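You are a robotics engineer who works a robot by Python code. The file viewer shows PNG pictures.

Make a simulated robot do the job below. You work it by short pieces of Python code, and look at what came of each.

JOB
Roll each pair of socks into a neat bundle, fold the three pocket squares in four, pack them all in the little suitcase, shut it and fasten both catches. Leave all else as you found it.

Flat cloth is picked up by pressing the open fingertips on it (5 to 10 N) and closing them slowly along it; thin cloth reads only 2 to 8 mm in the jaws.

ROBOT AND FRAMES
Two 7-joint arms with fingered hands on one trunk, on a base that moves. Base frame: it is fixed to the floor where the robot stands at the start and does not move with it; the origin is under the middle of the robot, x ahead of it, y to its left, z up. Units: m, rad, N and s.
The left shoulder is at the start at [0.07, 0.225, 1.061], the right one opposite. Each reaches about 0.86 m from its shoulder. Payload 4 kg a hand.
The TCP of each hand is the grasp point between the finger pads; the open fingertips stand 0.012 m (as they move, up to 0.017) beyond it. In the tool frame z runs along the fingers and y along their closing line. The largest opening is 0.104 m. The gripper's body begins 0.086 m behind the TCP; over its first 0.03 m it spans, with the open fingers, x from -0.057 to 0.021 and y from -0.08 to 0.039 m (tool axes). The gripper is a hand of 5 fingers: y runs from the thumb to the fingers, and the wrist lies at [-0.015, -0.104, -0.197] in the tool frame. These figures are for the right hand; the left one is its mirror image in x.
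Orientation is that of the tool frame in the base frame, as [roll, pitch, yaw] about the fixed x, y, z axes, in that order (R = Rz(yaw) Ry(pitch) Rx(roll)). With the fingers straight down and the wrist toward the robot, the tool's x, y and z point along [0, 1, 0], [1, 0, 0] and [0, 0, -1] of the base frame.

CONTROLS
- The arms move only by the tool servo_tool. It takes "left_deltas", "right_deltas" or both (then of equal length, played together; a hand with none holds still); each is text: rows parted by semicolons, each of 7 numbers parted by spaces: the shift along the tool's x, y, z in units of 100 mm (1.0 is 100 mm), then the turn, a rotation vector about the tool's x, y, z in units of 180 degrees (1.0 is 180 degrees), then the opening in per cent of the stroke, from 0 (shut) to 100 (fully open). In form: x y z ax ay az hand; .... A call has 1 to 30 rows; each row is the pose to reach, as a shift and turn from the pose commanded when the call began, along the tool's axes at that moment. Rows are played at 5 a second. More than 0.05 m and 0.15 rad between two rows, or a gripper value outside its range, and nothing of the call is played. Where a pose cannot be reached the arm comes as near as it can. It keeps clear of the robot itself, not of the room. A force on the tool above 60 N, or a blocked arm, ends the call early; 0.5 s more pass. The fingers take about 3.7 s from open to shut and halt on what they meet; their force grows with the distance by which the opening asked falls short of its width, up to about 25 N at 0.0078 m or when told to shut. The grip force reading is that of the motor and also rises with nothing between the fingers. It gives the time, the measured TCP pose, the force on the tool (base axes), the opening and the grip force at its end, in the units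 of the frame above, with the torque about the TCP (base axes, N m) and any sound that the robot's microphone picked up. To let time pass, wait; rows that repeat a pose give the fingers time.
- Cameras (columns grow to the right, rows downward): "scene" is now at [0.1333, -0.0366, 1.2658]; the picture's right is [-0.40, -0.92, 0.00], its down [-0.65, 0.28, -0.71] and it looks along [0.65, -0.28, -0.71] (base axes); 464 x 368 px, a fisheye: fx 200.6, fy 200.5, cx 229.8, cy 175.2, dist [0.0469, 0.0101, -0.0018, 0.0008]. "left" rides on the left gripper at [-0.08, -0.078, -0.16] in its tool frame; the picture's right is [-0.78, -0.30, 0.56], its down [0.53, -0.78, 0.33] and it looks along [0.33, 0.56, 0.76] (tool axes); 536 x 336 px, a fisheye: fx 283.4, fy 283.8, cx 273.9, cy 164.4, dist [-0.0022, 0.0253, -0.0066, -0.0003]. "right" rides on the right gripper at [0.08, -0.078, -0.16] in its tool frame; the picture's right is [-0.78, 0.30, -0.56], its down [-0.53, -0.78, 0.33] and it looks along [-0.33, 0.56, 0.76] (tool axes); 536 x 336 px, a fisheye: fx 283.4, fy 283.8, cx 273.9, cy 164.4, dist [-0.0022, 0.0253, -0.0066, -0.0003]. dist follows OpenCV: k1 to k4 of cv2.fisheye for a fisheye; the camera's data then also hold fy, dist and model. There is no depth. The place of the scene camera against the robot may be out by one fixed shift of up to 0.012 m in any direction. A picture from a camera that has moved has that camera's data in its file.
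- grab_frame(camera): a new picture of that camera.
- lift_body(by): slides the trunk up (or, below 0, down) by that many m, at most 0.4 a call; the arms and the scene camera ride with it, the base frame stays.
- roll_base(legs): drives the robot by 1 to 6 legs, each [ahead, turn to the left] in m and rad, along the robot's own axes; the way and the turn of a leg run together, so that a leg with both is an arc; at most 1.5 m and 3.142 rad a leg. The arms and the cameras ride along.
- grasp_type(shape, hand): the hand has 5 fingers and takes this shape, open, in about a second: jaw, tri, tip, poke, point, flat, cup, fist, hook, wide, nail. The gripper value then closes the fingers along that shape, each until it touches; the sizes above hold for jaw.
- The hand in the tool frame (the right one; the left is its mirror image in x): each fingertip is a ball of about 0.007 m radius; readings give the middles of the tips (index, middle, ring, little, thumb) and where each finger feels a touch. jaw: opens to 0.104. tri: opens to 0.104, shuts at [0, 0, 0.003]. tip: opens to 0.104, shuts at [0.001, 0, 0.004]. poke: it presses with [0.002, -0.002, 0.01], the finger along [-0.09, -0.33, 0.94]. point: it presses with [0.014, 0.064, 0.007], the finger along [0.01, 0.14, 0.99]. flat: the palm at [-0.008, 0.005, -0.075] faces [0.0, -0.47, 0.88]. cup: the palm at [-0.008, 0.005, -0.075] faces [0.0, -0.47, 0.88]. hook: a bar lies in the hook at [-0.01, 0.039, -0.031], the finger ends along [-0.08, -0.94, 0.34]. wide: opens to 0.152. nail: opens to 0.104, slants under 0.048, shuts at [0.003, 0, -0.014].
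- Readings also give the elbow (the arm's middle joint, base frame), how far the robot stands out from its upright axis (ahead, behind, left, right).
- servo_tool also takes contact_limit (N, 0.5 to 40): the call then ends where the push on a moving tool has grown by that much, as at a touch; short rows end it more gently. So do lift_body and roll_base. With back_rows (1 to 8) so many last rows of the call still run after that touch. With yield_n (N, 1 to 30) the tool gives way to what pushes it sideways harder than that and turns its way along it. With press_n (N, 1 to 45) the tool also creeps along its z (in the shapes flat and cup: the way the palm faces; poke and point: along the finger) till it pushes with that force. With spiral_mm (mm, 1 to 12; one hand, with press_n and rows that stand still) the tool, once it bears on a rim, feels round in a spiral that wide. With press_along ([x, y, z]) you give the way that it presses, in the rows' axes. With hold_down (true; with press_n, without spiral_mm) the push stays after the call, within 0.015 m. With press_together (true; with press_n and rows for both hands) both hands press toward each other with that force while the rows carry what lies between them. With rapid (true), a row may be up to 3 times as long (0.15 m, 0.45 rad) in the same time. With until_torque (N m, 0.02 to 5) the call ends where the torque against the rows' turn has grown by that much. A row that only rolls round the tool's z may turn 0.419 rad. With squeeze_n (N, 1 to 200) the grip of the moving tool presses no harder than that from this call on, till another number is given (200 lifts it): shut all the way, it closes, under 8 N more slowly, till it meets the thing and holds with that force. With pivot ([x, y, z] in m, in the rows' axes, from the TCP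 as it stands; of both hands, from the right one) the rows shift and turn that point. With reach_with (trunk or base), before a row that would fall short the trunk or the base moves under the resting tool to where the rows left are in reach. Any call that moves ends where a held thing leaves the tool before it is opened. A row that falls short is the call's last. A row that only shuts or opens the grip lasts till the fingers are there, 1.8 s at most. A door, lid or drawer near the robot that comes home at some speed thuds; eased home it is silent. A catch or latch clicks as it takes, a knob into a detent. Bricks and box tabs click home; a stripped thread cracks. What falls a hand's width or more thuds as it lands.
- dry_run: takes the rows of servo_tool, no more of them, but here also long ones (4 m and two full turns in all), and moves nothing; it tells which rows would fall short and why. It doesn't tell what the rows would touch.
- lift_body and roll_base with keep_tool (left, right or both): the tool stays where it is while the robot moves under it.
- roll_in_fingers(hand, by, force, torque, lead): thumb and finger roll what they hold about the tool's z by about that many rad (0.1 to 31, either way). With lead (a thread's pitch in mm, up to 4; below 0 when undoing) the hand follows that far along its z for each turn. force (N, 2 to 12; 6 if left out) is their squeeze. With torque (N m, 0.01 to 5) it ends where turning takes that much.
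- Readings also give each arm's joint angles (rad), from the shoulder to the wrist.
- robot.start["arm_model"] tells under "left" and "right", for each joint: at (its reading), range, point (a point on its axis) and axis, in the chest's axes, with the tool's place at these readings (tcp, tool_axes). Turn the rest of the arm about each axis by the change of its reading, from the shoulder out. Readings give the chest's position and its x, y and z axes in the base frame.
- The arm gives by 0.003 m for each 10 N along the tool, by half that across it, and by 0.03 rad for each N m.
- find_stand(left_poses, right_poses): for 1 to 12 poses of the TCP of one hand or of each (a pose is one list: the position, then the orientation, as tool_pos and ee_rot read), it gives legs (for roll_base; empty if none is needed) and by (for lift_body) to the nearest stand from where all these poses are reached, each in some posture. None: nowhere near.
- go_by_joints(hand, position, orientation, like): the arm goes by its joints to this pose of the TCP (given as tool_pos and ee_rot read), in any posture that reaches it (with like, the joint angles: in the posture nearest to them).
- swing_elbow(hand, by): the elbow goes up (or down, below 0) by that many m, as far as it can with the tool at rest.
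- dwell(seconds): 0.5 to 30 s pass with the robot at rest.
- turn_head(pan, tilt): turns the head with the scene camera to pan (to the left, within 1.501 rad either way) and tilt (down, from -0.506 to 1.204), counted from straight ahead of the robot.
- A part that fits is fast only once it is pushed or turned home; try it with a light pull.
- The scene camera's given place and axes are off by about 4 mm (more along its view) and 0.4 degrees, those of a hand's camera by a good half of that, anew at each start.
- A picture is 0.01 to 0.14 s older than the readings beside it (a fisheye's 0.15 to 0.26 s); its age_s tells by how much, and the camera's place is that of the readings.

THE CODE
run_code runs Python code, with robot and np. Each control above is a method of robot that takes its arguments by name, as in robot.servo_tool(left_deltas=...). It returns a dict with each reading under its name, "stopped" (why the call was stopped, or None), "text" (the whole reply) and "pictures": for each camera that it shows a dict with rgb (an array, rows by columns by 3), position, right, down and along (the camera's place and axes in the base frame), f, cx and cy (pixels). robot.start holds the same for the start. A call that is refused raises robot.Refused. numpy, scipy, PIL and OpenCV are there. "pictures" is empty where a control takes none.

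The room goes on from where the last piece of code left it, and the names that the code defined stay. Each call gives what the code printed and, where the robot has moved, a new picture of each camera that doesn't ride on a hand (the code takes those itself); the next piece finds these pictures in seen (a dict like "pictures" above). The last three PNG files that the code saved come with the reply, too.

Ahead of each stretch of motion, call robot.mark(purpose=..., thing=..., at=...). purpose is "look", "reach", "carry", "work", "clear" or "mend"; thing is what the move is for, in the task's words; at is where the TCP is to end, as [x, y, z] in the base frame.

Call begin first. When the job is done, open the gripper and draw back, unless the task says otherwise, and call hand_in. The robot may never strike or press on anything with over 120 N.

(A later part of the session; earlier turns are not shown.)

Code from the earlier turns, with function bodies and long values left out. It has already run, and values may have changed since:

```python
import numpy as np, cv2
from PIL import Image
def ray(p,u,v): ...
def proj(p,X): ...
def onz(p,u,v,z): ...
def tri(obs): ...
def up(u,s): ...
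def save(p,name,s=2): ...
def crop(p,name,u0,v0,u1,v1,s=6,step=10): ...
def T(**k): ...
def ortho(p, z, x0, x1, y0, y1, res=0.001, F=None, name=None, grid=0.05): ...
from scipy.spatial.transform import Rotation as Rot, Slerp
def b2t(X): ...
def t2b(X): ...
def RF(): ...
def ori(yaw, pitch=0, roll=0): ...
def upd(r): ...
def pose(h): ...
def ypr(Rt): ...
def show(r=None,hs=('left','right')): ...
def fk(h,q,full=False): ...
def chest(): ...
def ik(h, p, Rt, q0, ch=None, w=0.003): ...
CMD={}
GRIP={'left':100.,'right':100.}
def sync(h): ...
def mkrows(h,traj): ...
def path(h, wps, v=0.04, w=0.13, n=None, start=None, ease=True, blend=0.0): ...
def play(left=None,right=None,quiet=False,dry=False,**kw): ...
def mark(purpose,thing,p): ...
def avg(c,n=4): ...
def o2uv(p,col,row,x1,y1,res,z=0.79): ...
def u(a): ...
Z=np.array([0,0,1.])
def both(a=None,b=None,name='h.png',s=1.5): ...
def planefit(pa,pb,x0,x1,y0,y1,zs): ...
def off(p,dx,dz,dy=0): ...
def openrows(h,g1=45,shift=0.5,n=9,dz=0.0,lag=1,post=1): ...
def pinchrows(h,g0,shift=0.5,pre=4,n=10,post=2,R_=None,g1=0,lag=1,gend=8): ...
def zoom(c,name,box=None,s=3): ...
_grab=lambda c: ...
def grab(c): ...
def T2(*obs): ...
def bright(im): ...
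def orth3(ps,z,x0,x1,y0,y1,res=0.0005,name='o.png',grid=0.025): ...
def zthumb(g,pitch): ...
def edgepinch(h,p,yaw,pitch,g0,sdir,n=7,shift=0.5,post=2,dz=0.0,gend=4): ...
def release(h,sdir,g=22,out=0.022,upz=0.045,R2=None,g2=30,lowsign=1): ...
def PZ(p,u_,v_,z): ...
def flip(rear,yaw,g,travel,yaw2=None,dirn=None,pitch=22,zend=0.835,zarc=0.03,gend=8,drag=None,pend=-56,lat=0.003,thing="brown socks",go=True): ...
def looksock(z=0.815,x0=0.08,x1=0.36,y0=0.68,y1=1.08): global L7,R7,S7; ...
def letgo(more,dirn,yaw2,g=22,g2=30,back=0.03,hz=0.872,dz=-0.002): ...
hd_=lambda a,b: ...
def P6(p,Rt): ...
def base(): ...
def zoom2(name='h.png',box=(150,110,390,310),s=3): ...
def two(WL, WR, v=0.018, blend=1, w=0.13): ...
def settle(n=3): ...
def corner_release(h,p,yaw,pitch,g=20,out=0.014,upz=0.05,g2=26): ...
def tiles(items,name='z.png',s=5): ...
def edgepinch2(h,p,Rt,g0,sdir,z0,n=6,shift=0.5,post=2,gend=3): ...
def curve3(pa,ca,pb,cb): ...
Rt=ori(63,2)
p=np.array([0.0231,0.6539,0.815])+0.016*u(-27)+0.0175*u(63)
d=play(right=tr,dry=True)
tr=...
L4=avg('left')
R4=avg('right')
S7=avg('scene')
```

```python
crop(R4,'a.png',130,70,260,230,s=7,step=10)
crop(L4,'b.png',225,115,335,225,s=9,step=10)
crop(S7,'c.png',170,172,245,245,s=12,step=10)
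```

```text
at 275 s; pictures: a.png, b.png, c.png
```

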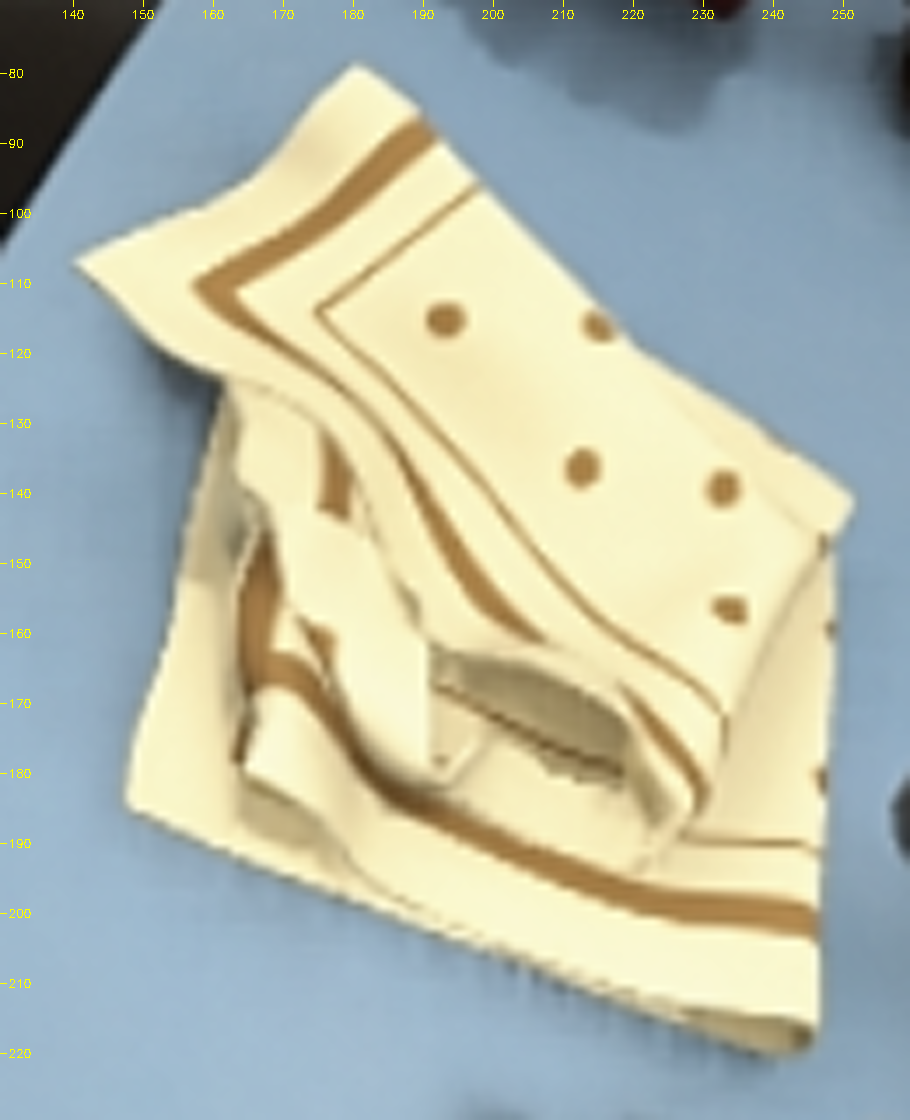

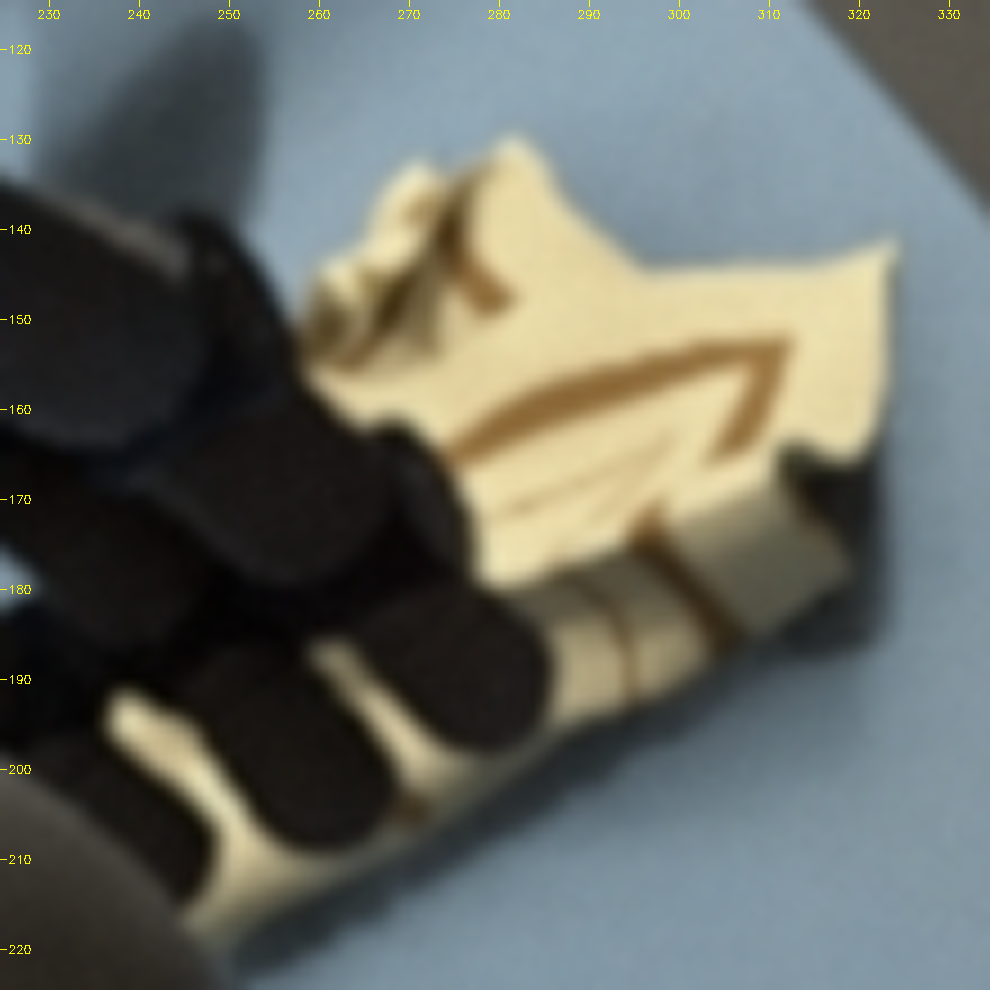

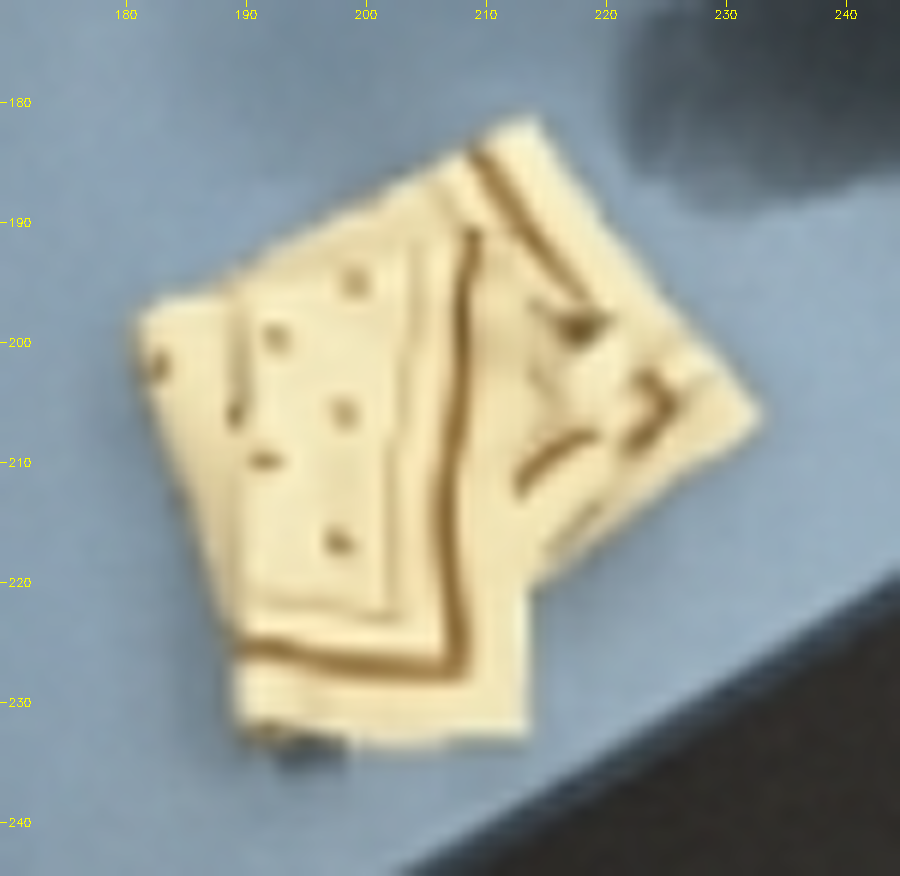

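```python
tip=T2((R4,140,107),(L4,324,141),(S7,213.3,233))
apx=T2((R4,181,78.5),(L4,311,165),(S7,189,233))
sc=T2((R4,157.5,110.5),(L4,312.5,152),(S7,208.5,228))
sr=T2((R4,190.5,87.5),(L4,296,171.5),(S7,189.3,225.5))
md=T2((R4,165,95.5),(L4,321,165))
T2((R4,193,115),(S7,197.8,216.7))
T2((R4,212.5,136.5),(S7,198.2,206))
T2((R4,233,139.5),(S7,192.5,199.7))
T2((R4,234,156.5),(S7,199,195))
T2((R4,148,184.5),(S7,233,206))
T2((R4,251.5,141),(S7,181,198))
T2((R4,245,219),(S7,213.5,181.5))
PZ(L4,319,178,0.803)
```

```text
[0.0195 0.6561 0.8015] [0.0017 0.0025 0.0027]
[0.0464 0.7148 0.8282] [0.0035 0.0042 0.0046]
[0.0397 0.6609 0.8043] [0.0012 0.0017 0.002 ]
[0.064  0.7048 0.8288] [0.0022 0.0026 0.0028]
[0.0405 0.6907 0.8059] [0.0001 0.0001]
[0.0824 0.6718 0.8142] [0.0001 0.0001]
[0.1139 0.6529 0.8138] [0.0003 0.0003]
[0.1389 0.658  0.8208] [0.0003 0.0003]
[0.144  0.6325 0.8188] [0.0002 0.0002]
[0.0618 0.5602 0.7983] [0.0002 0.0002]
[0.171  0.6846 0.8126] [0.0012 0.0012]
[0.1725 0.563  0.8051] [0.0002 0.0002]
[0.0509 0.7028 0.803 ]
at 275 s; pictures: none, as the robot has not moved
```

```python
import types
R4=avg('right',8); L4=avg('left',8); S7=avg('scene',8)
def enh(p,lo=120,hi=255):
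    q=dict(p); a=np.clip((p['rgb'].astype(float)-lo)/(hi-lo),0,1)**1.8*255; q['rgb']=a.astype(np.uint8); return q
crop(enh(R4),'a.png',140,115,255,225,s=9,step=10)
crop(enh(L4,60,240),'b.png',250,120,310,175,s=16,step=5)
crop(enh(S7),'c.png',195,178,238,225,s=20,step=5)
for X in [(0.0618,0.560,0.801),(0.075,0.58,0.815),(0.1,0.59,0.82)]:
    print([np.round(proj(p,t2b(np.array(X))),1) for p in (R4,L4,S7)])
```

```text
[array([149. , 183.3]), array([281.7, 132.2]), array([233.1, 205.6])]
[array([170.5, 166.1]), array([272.5, 137.7]), array([225.3, 203.4])]
[array([196. , 166.5]), array([258.9, 149.8]), array([218. , 198.3])]
at 275 s; pictures: a.png, b.png, c.png
```

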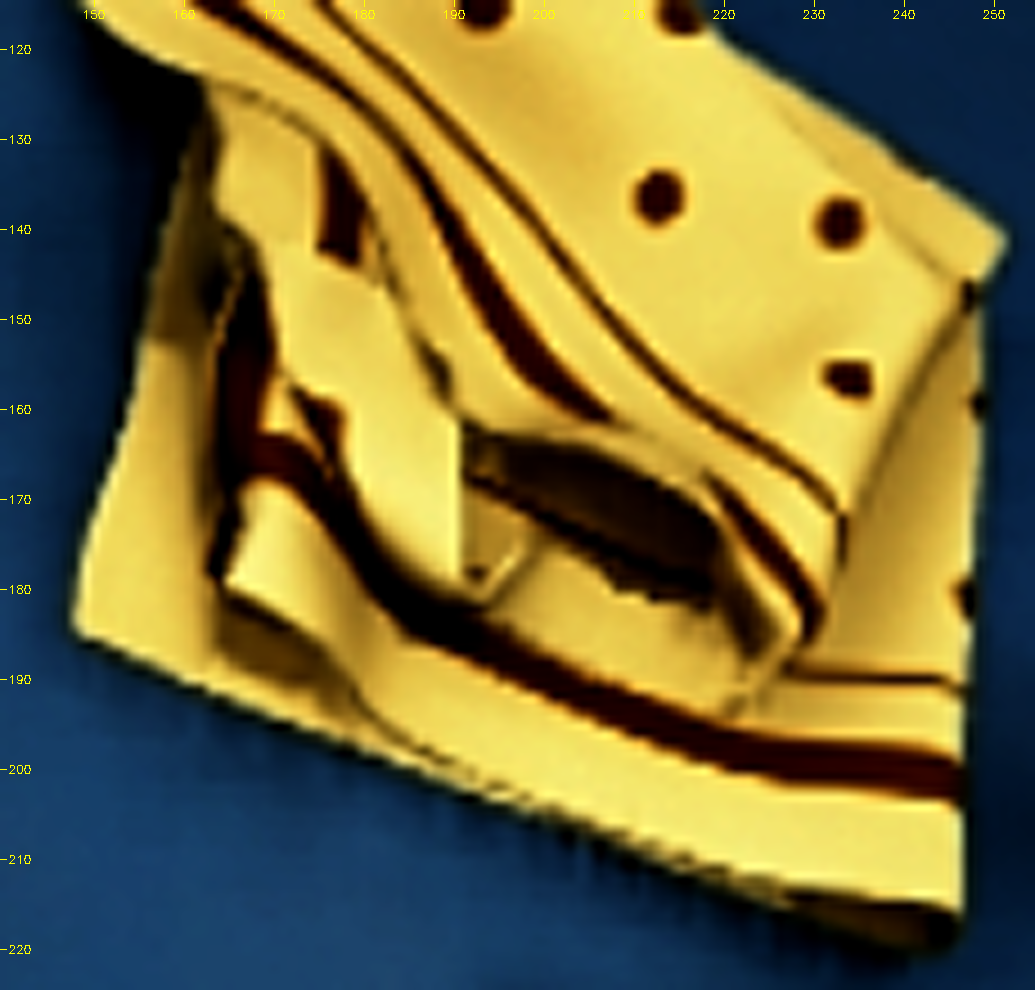

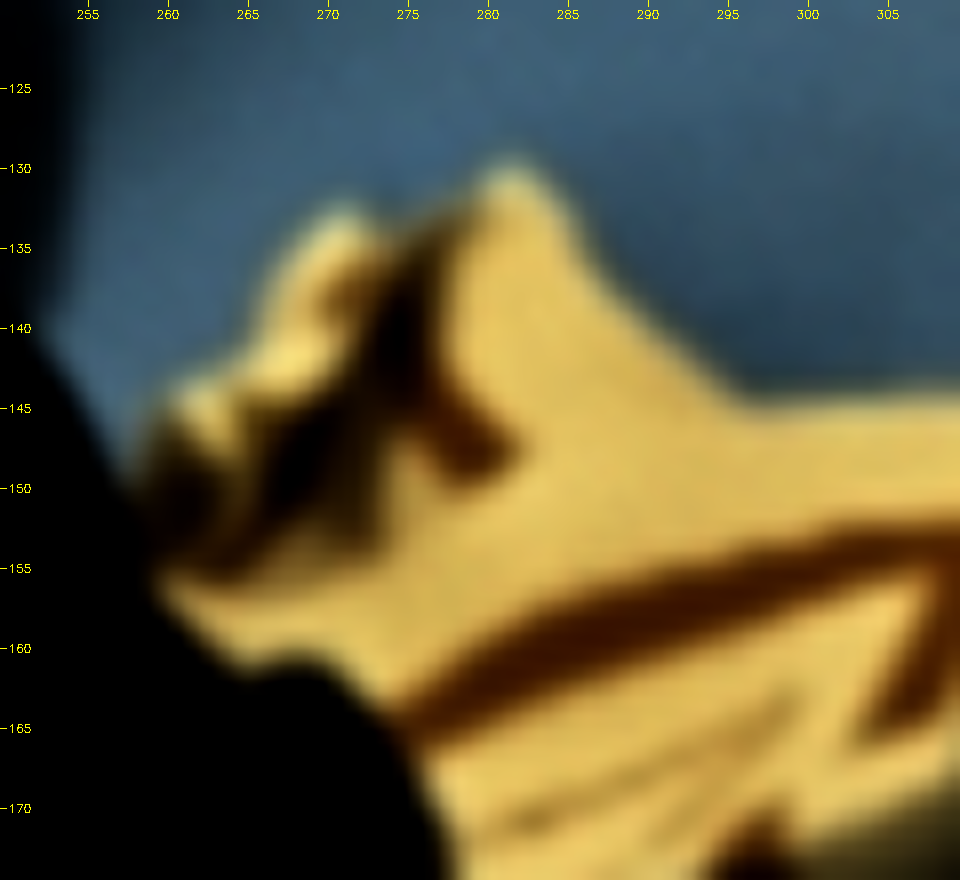

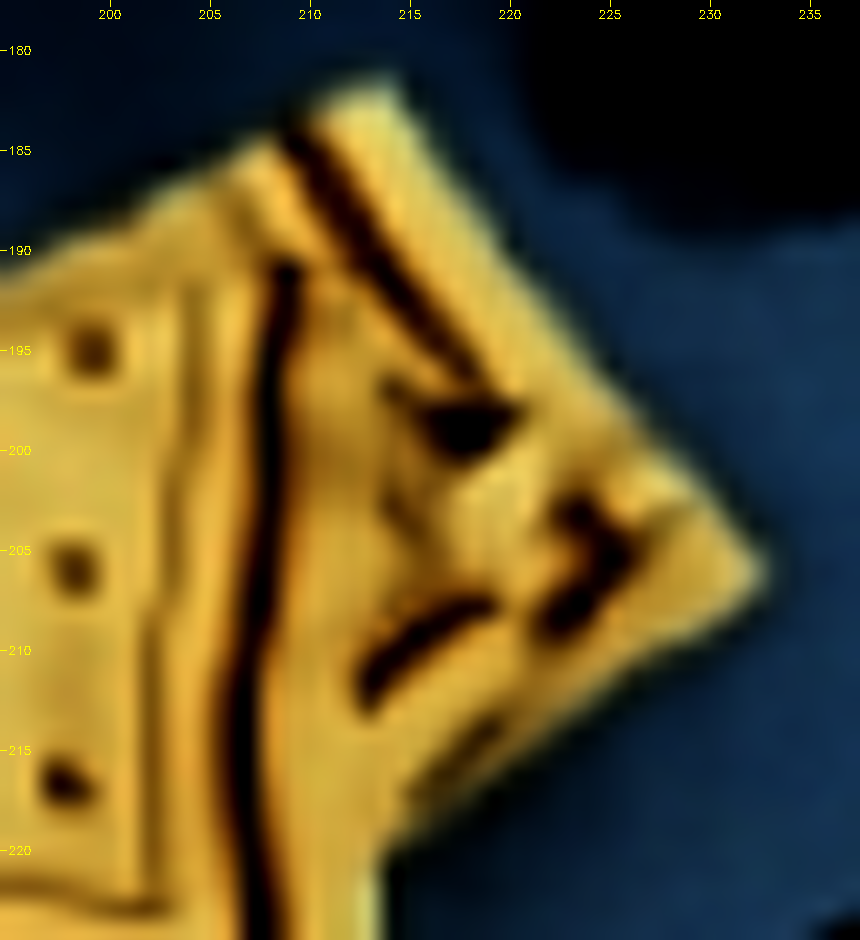

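```python
def tcp_from_finger(c,Rt,g):
    return np.array(c)-Rt.apply([0,0.007+0.00052*g,0.004])
def tcp_from_thumb(c,Rt,g):
    return np.array(c)-Rt.apply([0,-0.008-0.00052*g,0.003])
R0=ori(12,30)
p0=tcp_from_finger((0.047,0.664,0.815),R0,50); print(p0, p0+R0.apply([0,-0.034,0.003]))
W=[(np.array([0.03,0.60,0.885]),ori(35,25),42),(p0+[-0.004,0,0.035],R0,50),(p0,R0,50)]
R1=ori(12,58)
W2=[(tcp_from_finger((0.013,0.655,0.809),R0,50),R0,50),(tcp_from_finger((0.003,0.653,0.81),R1,25),R1,25),(np.array([0.0,0.652,0.803]),R1,0),(np.array([0.02,0.62,0.85]),ori(25,50),0),(np.array([0.072,0.568,0.83]),ori(42,42),0)]
t=path('right',W+W2,v=0.05,w=0.14)
print(len(t)); d=play(right=t,dry=True); print(d['text'][-900:])
print(robot.start['arm_model']['right'])
```

```text
[0.01708938 0.6576423  0.8019641 ] [-0.01024482  0.65183224  0.78236603]
26
every row is in reach
right fingertips at the last pose, as now bent (base frame): [[0.57, 0.349, 0.849], [0.579, 0.334, 0.848], [0.586, 0.318, 0.85], [0.585, 0.3, 0.856], [0.562, 0.335, 0.808]]
every row is in reach
right fingertips at the last pose, as now bent (base frame): [[0.57, 0.349, 0.849], [0.579, 0.334, 0.848], [0.586, 0.318, 0.85], [0.585, 0.3, 0.856], [0.562, 0.335, 0.808]]
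{'at': [1.66103, 1.31685, -0.92345, 1.88094, 1.4762, -1.71042, 0.51313], 'range': [[-1.15192, 2.96706], [-0.40143, 2.56563], [-2.56563, 2.56563], [0.03491, 2.51327], [-2.86234, 2.86234], [-2.00713, 2.00713], [-3.00197, 3.00197]], 'point': [[0.0698, -0.1549, 0.0001], [0.0698, -0.2249, 0.0001], [0.0946, -0.3207, 0.0024], [0.1667, -0.5403, 0.021], [0.2357, -0.5092, 0.0882], [0.363, -0.4067, 0.2213], [0.3962, -0.4066, 0.1774]], 'axis': [[0.0, -1.0, 0.0001], [0.0903, -0.0001, -0.9959], [0.2502, -0.9679, 0.0228], [-0.6534, -0.1514, 0.7417], [0.604, 0.4864, 0.6314], [0.3927, -0.871, 0.2953], [0.6027, 0.0012, -0.798]], 'slides': [False, False, False, False, False, False, False], 'tcp': [0.4677, -0.3915, 0.0242], 'tool_axes': [[-0.0011, 1.0, 0.0006], [1.0, 0.0011, 0.0011], [0.0011, 0.0006, -1.0]]}
at 275 s; pictures: scene
```

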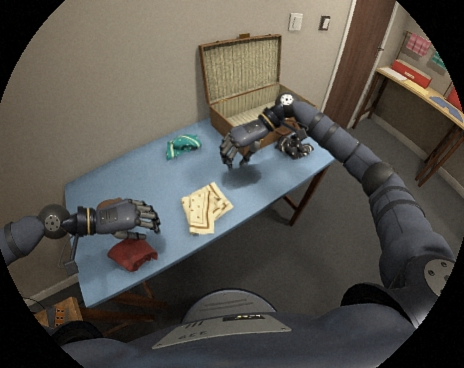

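```python
mark('mend','cream pocket square, lagging top corner',p0)
t=path('right',[(np.array([0.03,0.60,0.885]),ori(35,25),42),(p0+[-0.003,0,0.022],R0,50)],v=0.035,w=0.13,blend=1)
r=play(right=t)
R5=avg('right'); L5=avg('left'); both(L5,R5)
print(r['right_fingertips'])
```

```text
right t=278.3 [0.0134 0.6581 0.8235] [-0.   0.1  0.1] F [ 1.1 -1.8  1.5] w 0.0511 gf 0.1 elb [-0.28  0.31  0.95]
[[0.006, 0.0332, 0.004], [-0.0111, 0.0334, 0.0043], [-0.0273, 0.0323, -0.0002], [-0.0429, 0.0364, -0.0127], [-0.0012, -0.0327, 0.0034]]
at 278 s; pictures: scene, h.png
```

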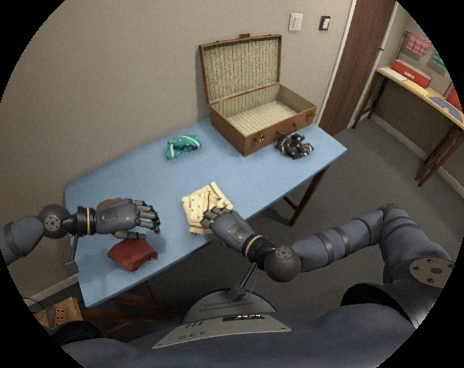

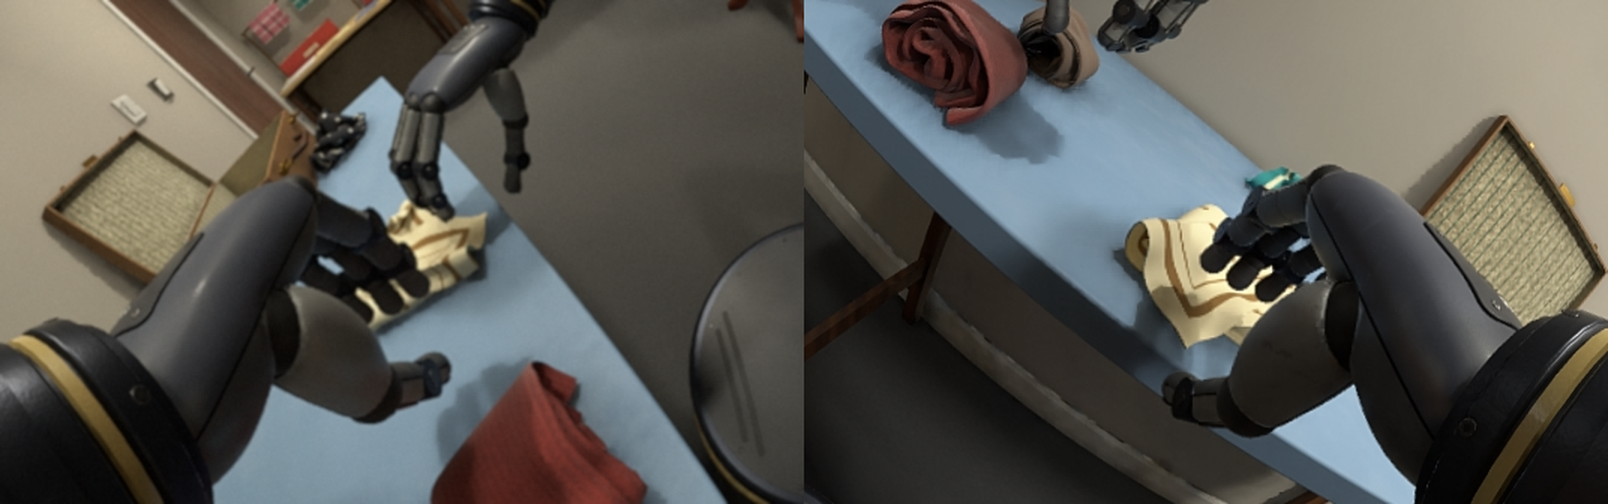

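```python
crop(R5,'a.png',190,120,320,280,s=6,step=10)
orth3([R5,L5,R4],0.7995,-0.03,0.12,0.56,0.76,res=0.0004,grid=0.01)
```

```text
at 278 s; pictures: a.png, o.png
```

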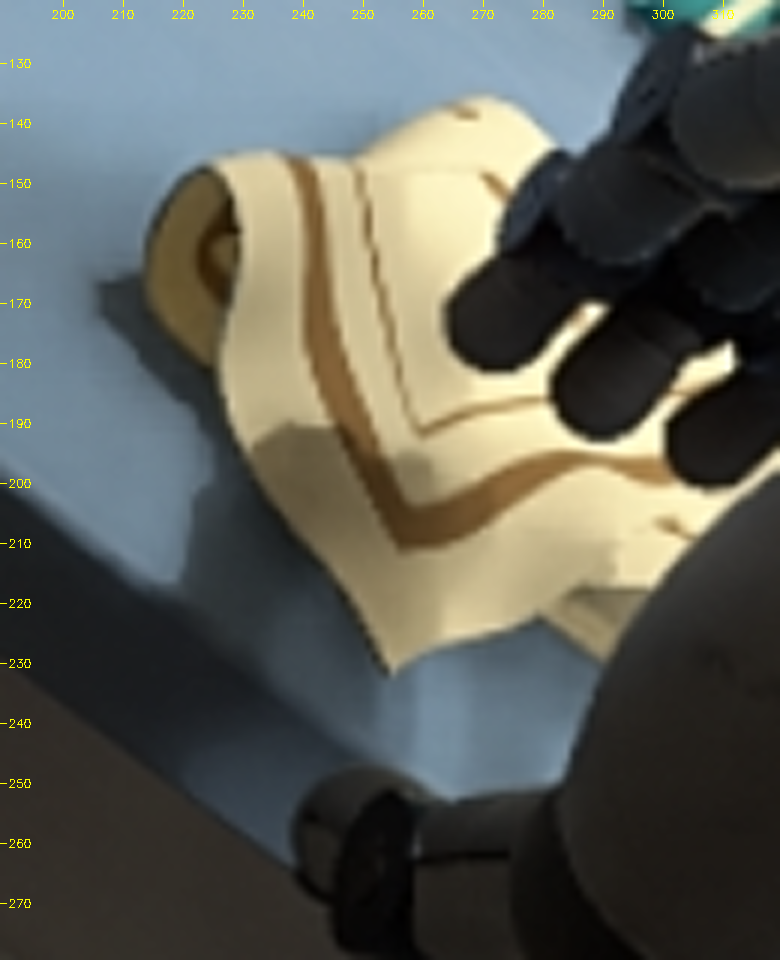

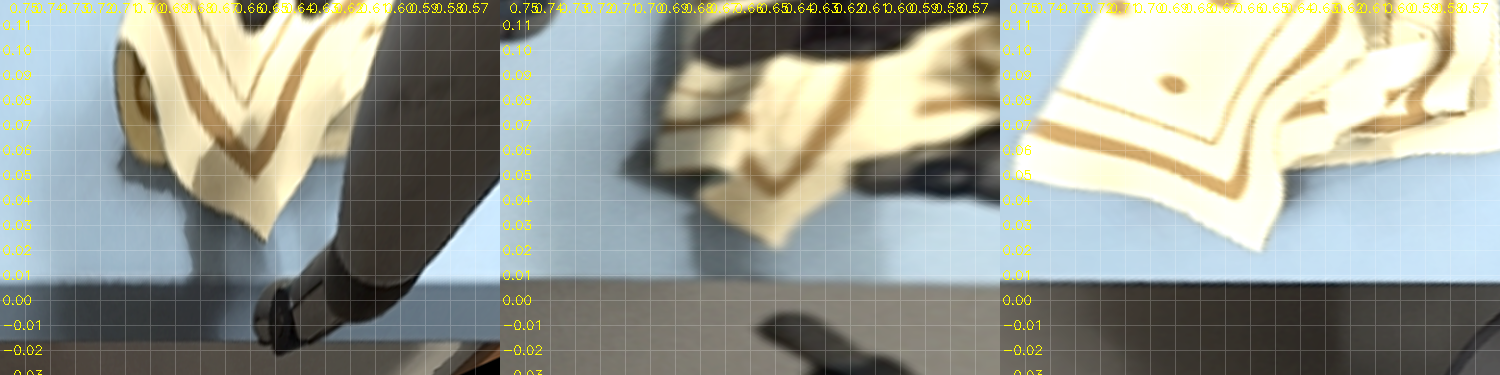

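```python
p0=tcp_from_finger((0.048,0.664,0.8135),R0,50)
r=play(right=path('right',[(p0,R0,50)],v=0.012))
p1=p0+np.array([-0.034,-0.012,0])
t=[(p0,R0,50)]*2+path('right',[(p1,R0,50)],v=0.006)
mark('mend','cream pocket square, slide corner over the edge',p1)
r=play(right=t,press_n=4,press_along=list(R0.inv().apply([0,0,-1.0])))
print(r['text'][:600])
R6=avg('right'); L6=avg('left'); zoom2(box=(170,110,370,290))
print(CMD['right'][0])
```

```text
right t=279.1 [0.0178 0.6585 0.8001] [0.  0.1 0. ] F [ 1.  -2.8  1.5] w 0.0511 gf 0.0 elb [-0.28  0.32  0.94]
right t=281.5 [-0.0162  0.6461  0.7944] [0.  0.3 0.1] F [ 2.7 -2.5  3.5] w 0.0521 gf 0.1 elb [-0.32  0.31  0.95]
clock: 281.5
left_tool_pos: [0.6499, 0.5586, 0.885]
left_ee_rot: [2.794, -0.005, -0.531]
left_contact_force: [-0.9, -0.2, 0.4]
left_moment: [0.02, -0.36, 0.27]
left_grip_width: 0.0264
left_grip_force: 0.2
left_shape: jaw
left_fingertips: [[-0.0064, 0.021, 0.0036], [0.011, 0.0202, 0.0044], [0.0274, 0.0214, 0.0002], [0.044, 0.0233, -0.0128], [0.0007, -0.0224, 0.0033]]
left_joint angles: [1.393, 1.468, -1.806, 2.363, 2.0, -0.442, -0.899]
left_elbow: [0.779, 0.99, 1.124]
right_tool_pos: [0.5094, 0.4414, 0.7944]
right_ee_rot: [2.613, 0.0, 1.426]
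right_contact_force: [1.7, -3.3, 3.5]
right_moment: [
[-0.01617357  0.64606249  0.7944    ]
at 282 s; pictures: scene, h.png
```

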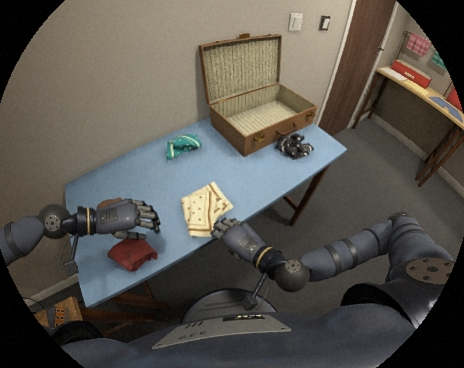

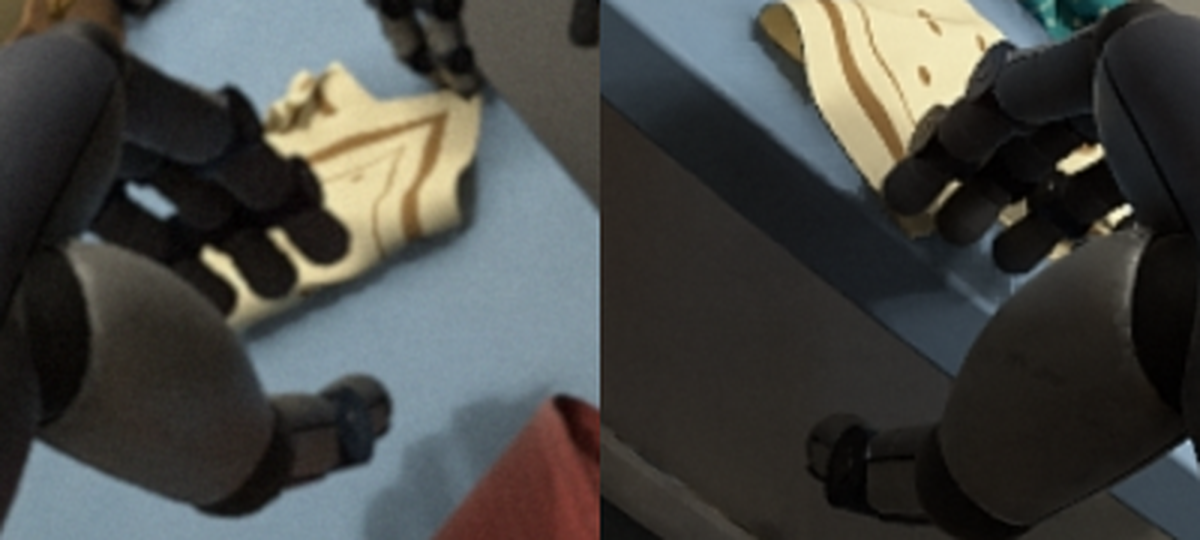

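```python
S8=avg('scene',6)
orth3([S7,S8,L6,R6],0.802,-0.03,0.2,0.53,0.76,res=0.0005)
crop(R6,'a.png',210,90,350,230,s=6,step=10)
print(r['text'][600:1800])
```

```text
0.46, 0.19, 0.36]
right_grip_width: 0.0521
right_grip_force: 0.1
right_shape: jaw
right_fingertips: [[0.006, 0.0332, 0.004], [-0.0106, 0.0353, 0.004], [-0.0273, 0.0323, -0.0002], [-0.0429, 0.0364, -0.0127], [-0.0012, -0.0327, 0.0034]]
right_joint angles: [0.62, 0.848, -1.716, 2.412, 2.513, 1.014, -1.759]
right_elbow: [0.107, 0.23, 0.947]
right joints allow a turn about the tool's z of: [0.698, -1.745]
trunk travel left (down, up): [-0.634, 0.306]
robot x, y, heading: [0.2962, 0.6911, -0.806]
stands out: [0.4, 0.27, 0.62, 0.53]
chest position: [0.2974, 0.6947, 1.1383]
chest axes: [[0.6935, -0.7205, 0.0], [0.7205, 0.6935, -0.0001], [0.0001, 0.0, 1.0]]
head pan, tilt: [-0.148, 0.901]
at 282 s; pictures: o.png, a.png
```

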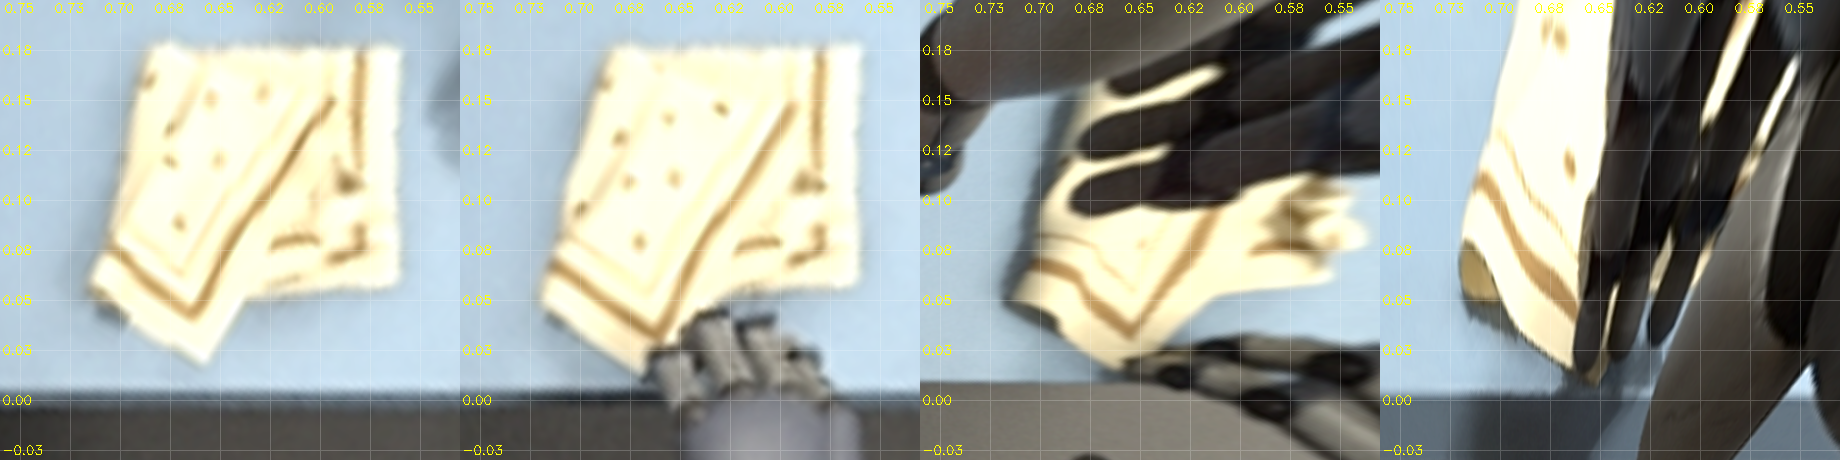

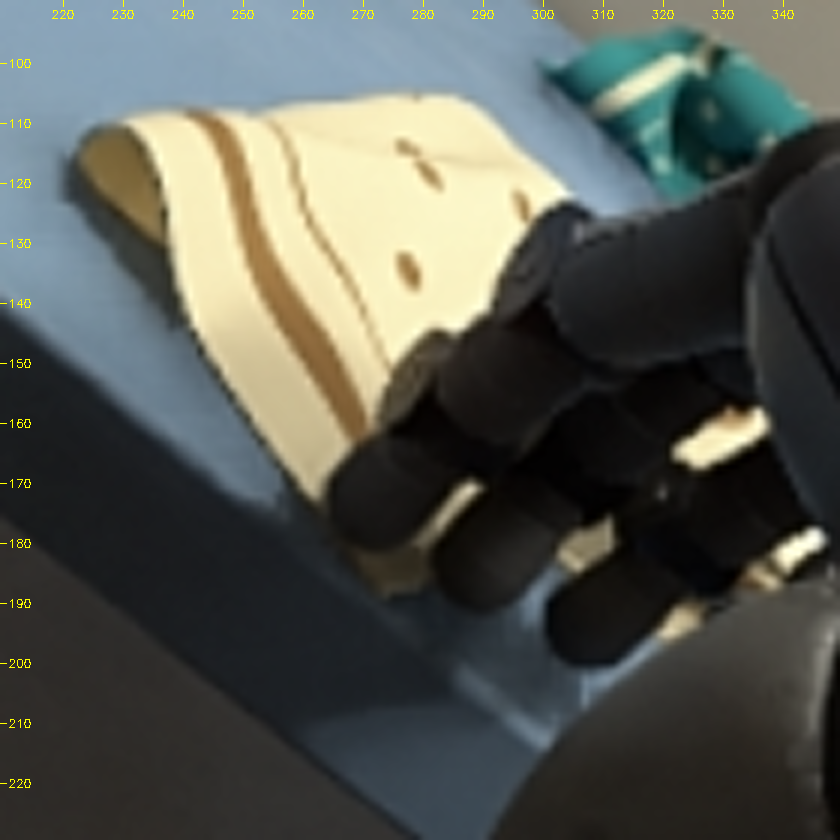

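```python
pa=np.array([0.0075,0.6545,0.7955])
mark('mend','cream pocket square, slide corner over the edge',pa+[-0.025,-0.008,0])
pc=CMD['right'][0].copy()
t=[(pc+[0.001,0,0.006],R0,50),(pc+[0.008,0.003,0.013],R0,50),(pa+[-0.004,-0.001,0.016],R0,50),(pa+[0,0,0.011],R0,50),(pa+[0,0,0.004],R0,50),(pa,R0,50)]
r=play(right=t)
p1=pa+np.array([-0.025,-0.008,0])
t=[(pa,R0,50)]*3+path('right',[(p1,R0,50)],v=0.005)
r=play(right=t,press_n=5,press_along=list(R0.inv().apply([0,0,-1.0])))
print(r['right_fingertips'])
R6=avg('right'); L6=avg('left'); zoom2(box=(170,100,370,280))
S8=avg('scene',6)
orth3([S7,S8,L6,R6],0.802,-0.03,0.2,0.53,0.76,res=0.0005)
```

```text
right t=283.1 [0.0076 0.6544 0.7964] [ 0.  -0.1 -0. ] F [ 0.8 -2.5  4.9] w 0.0521 gf 0.0 elb [-0.29  0.32  0.94]
right t=285.6 [-0.0177  0.6469  0.7951] [ 0.1 -0.1 -0.1] F [ 3.  -1.8  5.4] w 0.0521 gf 0.0 elb [-0.32  0.31  0.95]
[[0.0059, 0.0335, 0.0032], [-0.0103, 0.0333, 0.004], [-0.0273, 0.0323, -0.0002], [-0.0429, 0.0364, -0.0127], [-0.0012, -0.0327, 0.0034]]
at 286 s; pictures: scene, h.png, o.png
```

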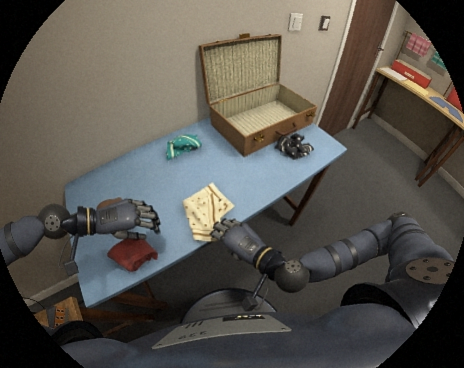

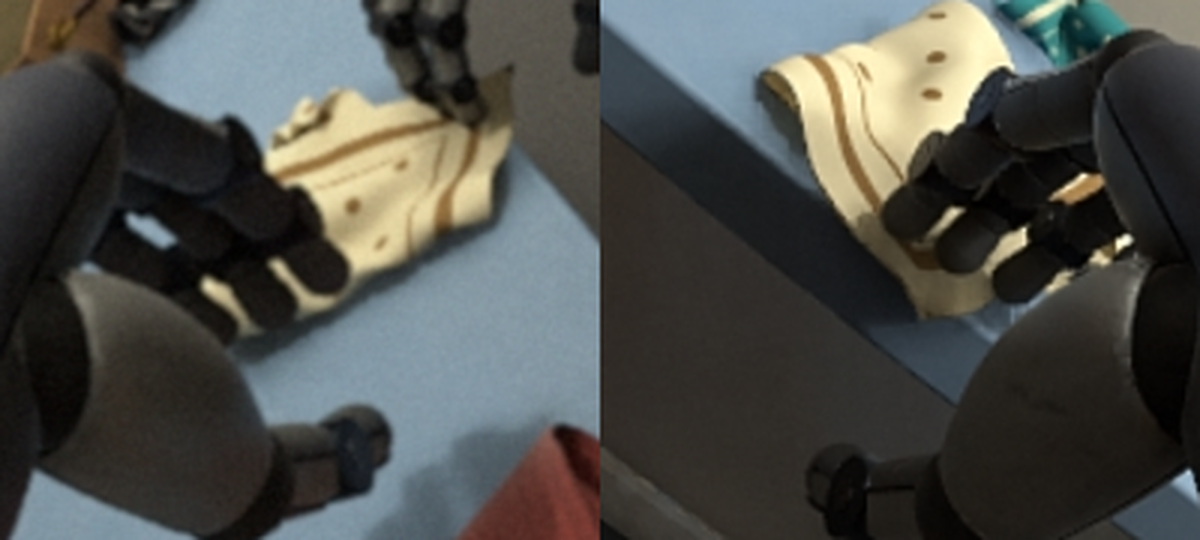

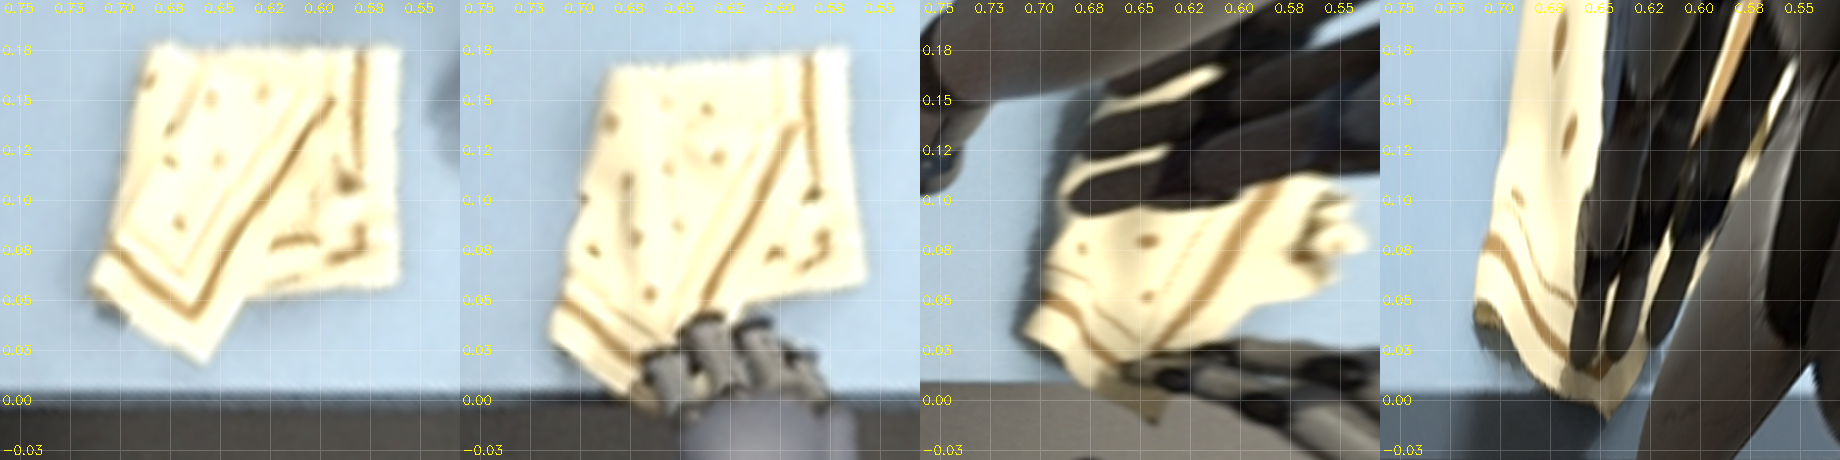

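```python
T2((R6,277,196),(L6,341,121.5))
t=[]
for k,(pt,g,x,y,z) in enumerate([(35,48,0.0115,0.652,0.810),(42,44,0.010,0.651,0.8105),(49,38,0.008,0.650,0.8105),(55,31,0.006,0.649,0.8105),(58,24,0.004,0.648,0.8105),(58,17,0.003,0.648,0.8105),(58,10,0.003,0.648,0.811),(58,4,0.003,0.648,0.8115),(58,0,0.003,0.648,0.812),(58,0,0.003,0.648,0.8125)]):
    Rt=ori(12,pt); t.append((tcp_from_finger((x,y,z),Rt,min(50,g+4) if g>0 else 3),Rt,g))
d=play(right=t,dry=True); print(d['text'][:200])
if 'every row is in reach' in d['text']:
    mark('mend','cream pocket square, take the corner flat',t[-1][0])
    r=play(right=t,squeeze_n=10)
    print(r['text'][600:1300])
    R6=avg('right'); L6=avg('left'); zoom2(box=(170,100,370,280))
```

```text
[-0.0117  0.6519  0.8082] [0.001 0.001]
every row is in reach
right fingertips at the last pose, as now bent (base frame): [[0.528, 0.442, 0.836], [0.529, 0.425, 0.836], [0.526, 0.408, 0.835], [0.515, 0.392, 0.838], [0.525, 0.435, 0.769]]
every row is in reach
right fingertips at the last pose, as now bent (base frame): [[0.528, 0.442, 0.836], [0.529, 0.425, 0.836], [0.526, 0.408, 0.835], [0.515, 0.392, 0.838], [0.525, 0.435, 0.769]]
Traceback (most recent call last):
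  File "code94", line 9, in <module>
    r=play(right=t,squeeze_n=10)
Refused: row 1 steps farther than a row can; nothing moved
at 286 s; pictures: scene
```

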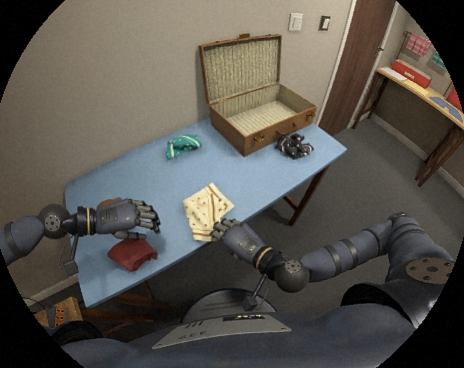

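```python
print(CMD['right'][0],ypr(CMD['right'][1]),GRIP); print(pose('right')[0],ypr(pose('right')[1]))
print([np.round(x[0],4) for x in t]); print(mkrows('right',t))
```

```text
[-0.01765685  0.64689908  0.7951    ] [ 0.1 -0.1 -0.1] {'left': 26.0, 'right': 50.0}
[-0.01765685  0.64689908  0.7951    ] [ 0.1 -0.1 -0.1]
[array([-0.0046,  0.6449,  0.7818]), array([-0.0025,  0.6454,  0.7813]), array([-6.000e-04,  6.462e-01,  7.830e-01]), array([4.000e-04, 6.465e-01, 7.857e-01]), array([-3.000e-04,  6.461e-01,  7.891e-01]), array([-0.0012,  0.6461,  0.7927]), array([-0.0011,  0.6462,  0.7969]), array([-0.001 ,  0.6462,  0.8005]), array([-0.0009,  0.6463,  0.8036]), array([-0.0009,  0.6463,  0.8041])]
-0.04734 0.04099 0.17721 -0.19441 0.04968 -0.04518 48.0; -0.04595 0.05727 0.19167 -0.23315 0.05271 -0.04235 44.0; -0.04279 0.08260 0.18762 -0.27189 0.05565 -0.03937 38.0; -0.04170 0.10530 0.16846 -0.30509 0.05810 -0.03670 31.0; -0.04437 0.11535 0.13562 -0.32169 0.05930 -0.03532 24.0; -0.04205 0.12607 0.09983 -0.32169 0.05930 -0.03532 17.0; -0.04183 0.14777 0.06457 -0.32169 0.05930 -0.03532 10.0; -0.04164 0.16672 0.03373 -0.32169 0.05930 -0.03532 4.0; -0.04148 0.18293 0.00731 -0.32169 0.05930 -0.03532 0.0; -0.04149 0.18542 0.00298 -0.32169 0.05930 -0.03532 0.0
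at 286 s; pictures: none, as the robot has not moved
```

```python
names=set()
for k,v in list(globals().items()):
    if isinstance(v,types.FunctionType):
        names|={n for n in v.__code__.co_names if n in globals() and not isinstance(globals()[n],(types.FunctionType,types.ModuleType))}
print(names)
R0=Rot.from_matrix(np.array([[0,1,0],[1,0,0],[0,0,-1.0]]))
print(ypr(CMD['right'][1]),ypr(CMD['left'][1]))
t=[]
for k,(pt,g,x,y,z) in enumerate([(35,48,0.0115,0.652,0.810),(42,44,0.010,0.651,0.8105),(49,38,0.008,0.650,0.8105),(55,31,0.006,0.649,0.8105),(58,24,0.004,0.648,0.8105),(58,17,0.003,0.648,0.8105),(58,10,0.003,0.648,0.811),(58,4,0.003,0.648,0.8115),(58,0,0.003,0.648,0.812),(58,0,0.003,0.648,0.8125)]):
    Rt=ori(12,pt); t.append((tcp_from_finger((x,y,z),Rt,min(50,g+4) if g>0 else 3),Rt,g))
print([np.round(x[0],4) for x in t])
t2=path('right',[(np.array([0.01,0.62,0.845]),ori(25,50),0),(np.array([0.066,0.566,0.83]),ori(45,42),0)],start=t[-1],v=0.02)
d=play(right=t+t2,dry=True); print(d['text'][:900])
```

```text
{'L7', 'P', 'R0', 'ST', 'SOFF', 'CMD', 'R7', 'Rot', 'GRIP', 'S7', 'robot', 'x', 'Z', 'F', 'Slerp', 'AM', 'ZT'}
[12.1 29.9 -0.1] [-100.   20.    0.]
[array([-0.0172,  0.6459,  0.7943]), array([-0.0158,  0.6455,  0.7921]), array([-0.0135,  0.6454,  0.7914]), array([-0.0113,  0.6453,  0.7922]), array([-0.0105,  0.6449,  0.7943]), array([-0.0096,  0.6453,  0.7974]), array([-0.0077,  0.6457,  0.801 ]), array([-0.0061,  0.6461,  0.8042]), array([-0.0048,  0.6464,  0.8069]), array([-0.0048,  0.6464,  0.8074])]
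every row is in reach
right fingertips at the last pose, as now bent (base frame): [[0.581, 0.354, 0.848], [0.588, 0.339, 0.847], [0.592, 0.322, 0.85], [0.593, 0.306, 0.861], [0.538, 0.327, 0.803]]
every row is in reach
right fingertips at the last pose, as now bent (base frame): [[0.581, 0.354, 0.848], [0.588, 0.339, 0.847], [0.592, 0.322, 0.85], [0.593, 0.306, 0.861], [0.538, 0.327, 0.803]]
at 286 s; pictures: scene
```

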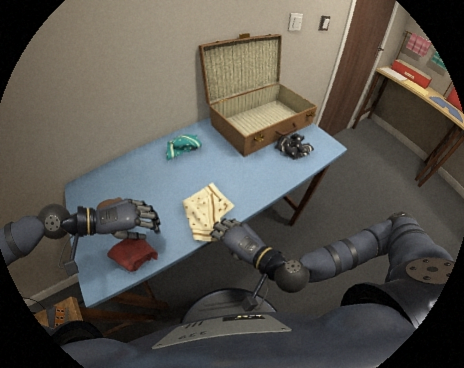

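```python
mark('mend','cream pocket square, take the corner flat',t[-1][0])
r=play(right=t+[t[-1]],squeeze_n=10)
print(r['right_fingertips'], [l for l in r['text'].split('\n') if 'touch' in l])
R6=avg('right'); L6=avg('left'); zoom2(box=(170,100,370,280))
```

```text
right t=288.3 [-0.0049  0.6462  0.807 ] [11.4 57.9  0.3] F [ 0.6 -3.8  4.3] w 0.0 gf 9.3 elb [-0.36  0.33  0.92]
[[0.0059, 0.0057, 0.0054], [-0.012, 0.004, 0.005], [-0.028, -0.0004, 0.0011], [-0.0429, 0.0022, -0.0122], [0.0006, -0.0082, 0.004]] []
at 288 s; pictures: scene, h.png
```

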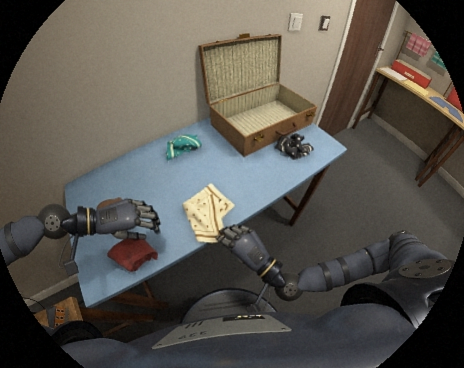

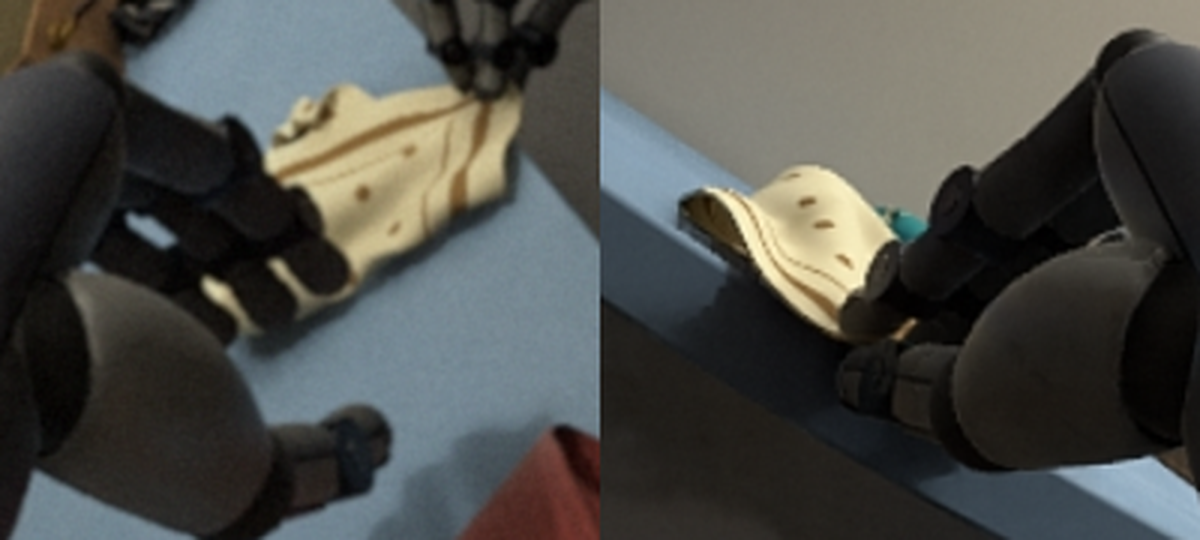

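```python
cc=np.array([0.152,0.68,0])
def arc(a,rad,z): return cc+rad*u(a)+z*Z
W=[(np.array([-0.005,0.645,0.825]),ori(13,56),0),(arc(200,0.156,0.845),ori(20,52),0),(arc(212,0.154,0.85),ori(32,50),0),(arc(222,0.153,0.847),ori(42,48),0)]
t=path('right',W,v=0.013,blend=1)
mark('work','cream pocket square, top corner onto the others',W[-1][0])
r=play(right=t)
R6=avg('right'); L6=avg('left'); zoom2(box=(150,90,370,280))
S8=avg('scene',6)
orth3([S7,S8],0.806,-0.03,0.2,0.53,0.76,res=0.0005)
```

```text
right t=290.8 [0.0381 0.5774 0.8448] [41.7 48.   0.2] F [ 0.7 -3.5  2.6] w 0.0 gf 10.2 elb [-0.33  0.26  1.05]
at 291 s; pictures: scene, h.png, o.png
```

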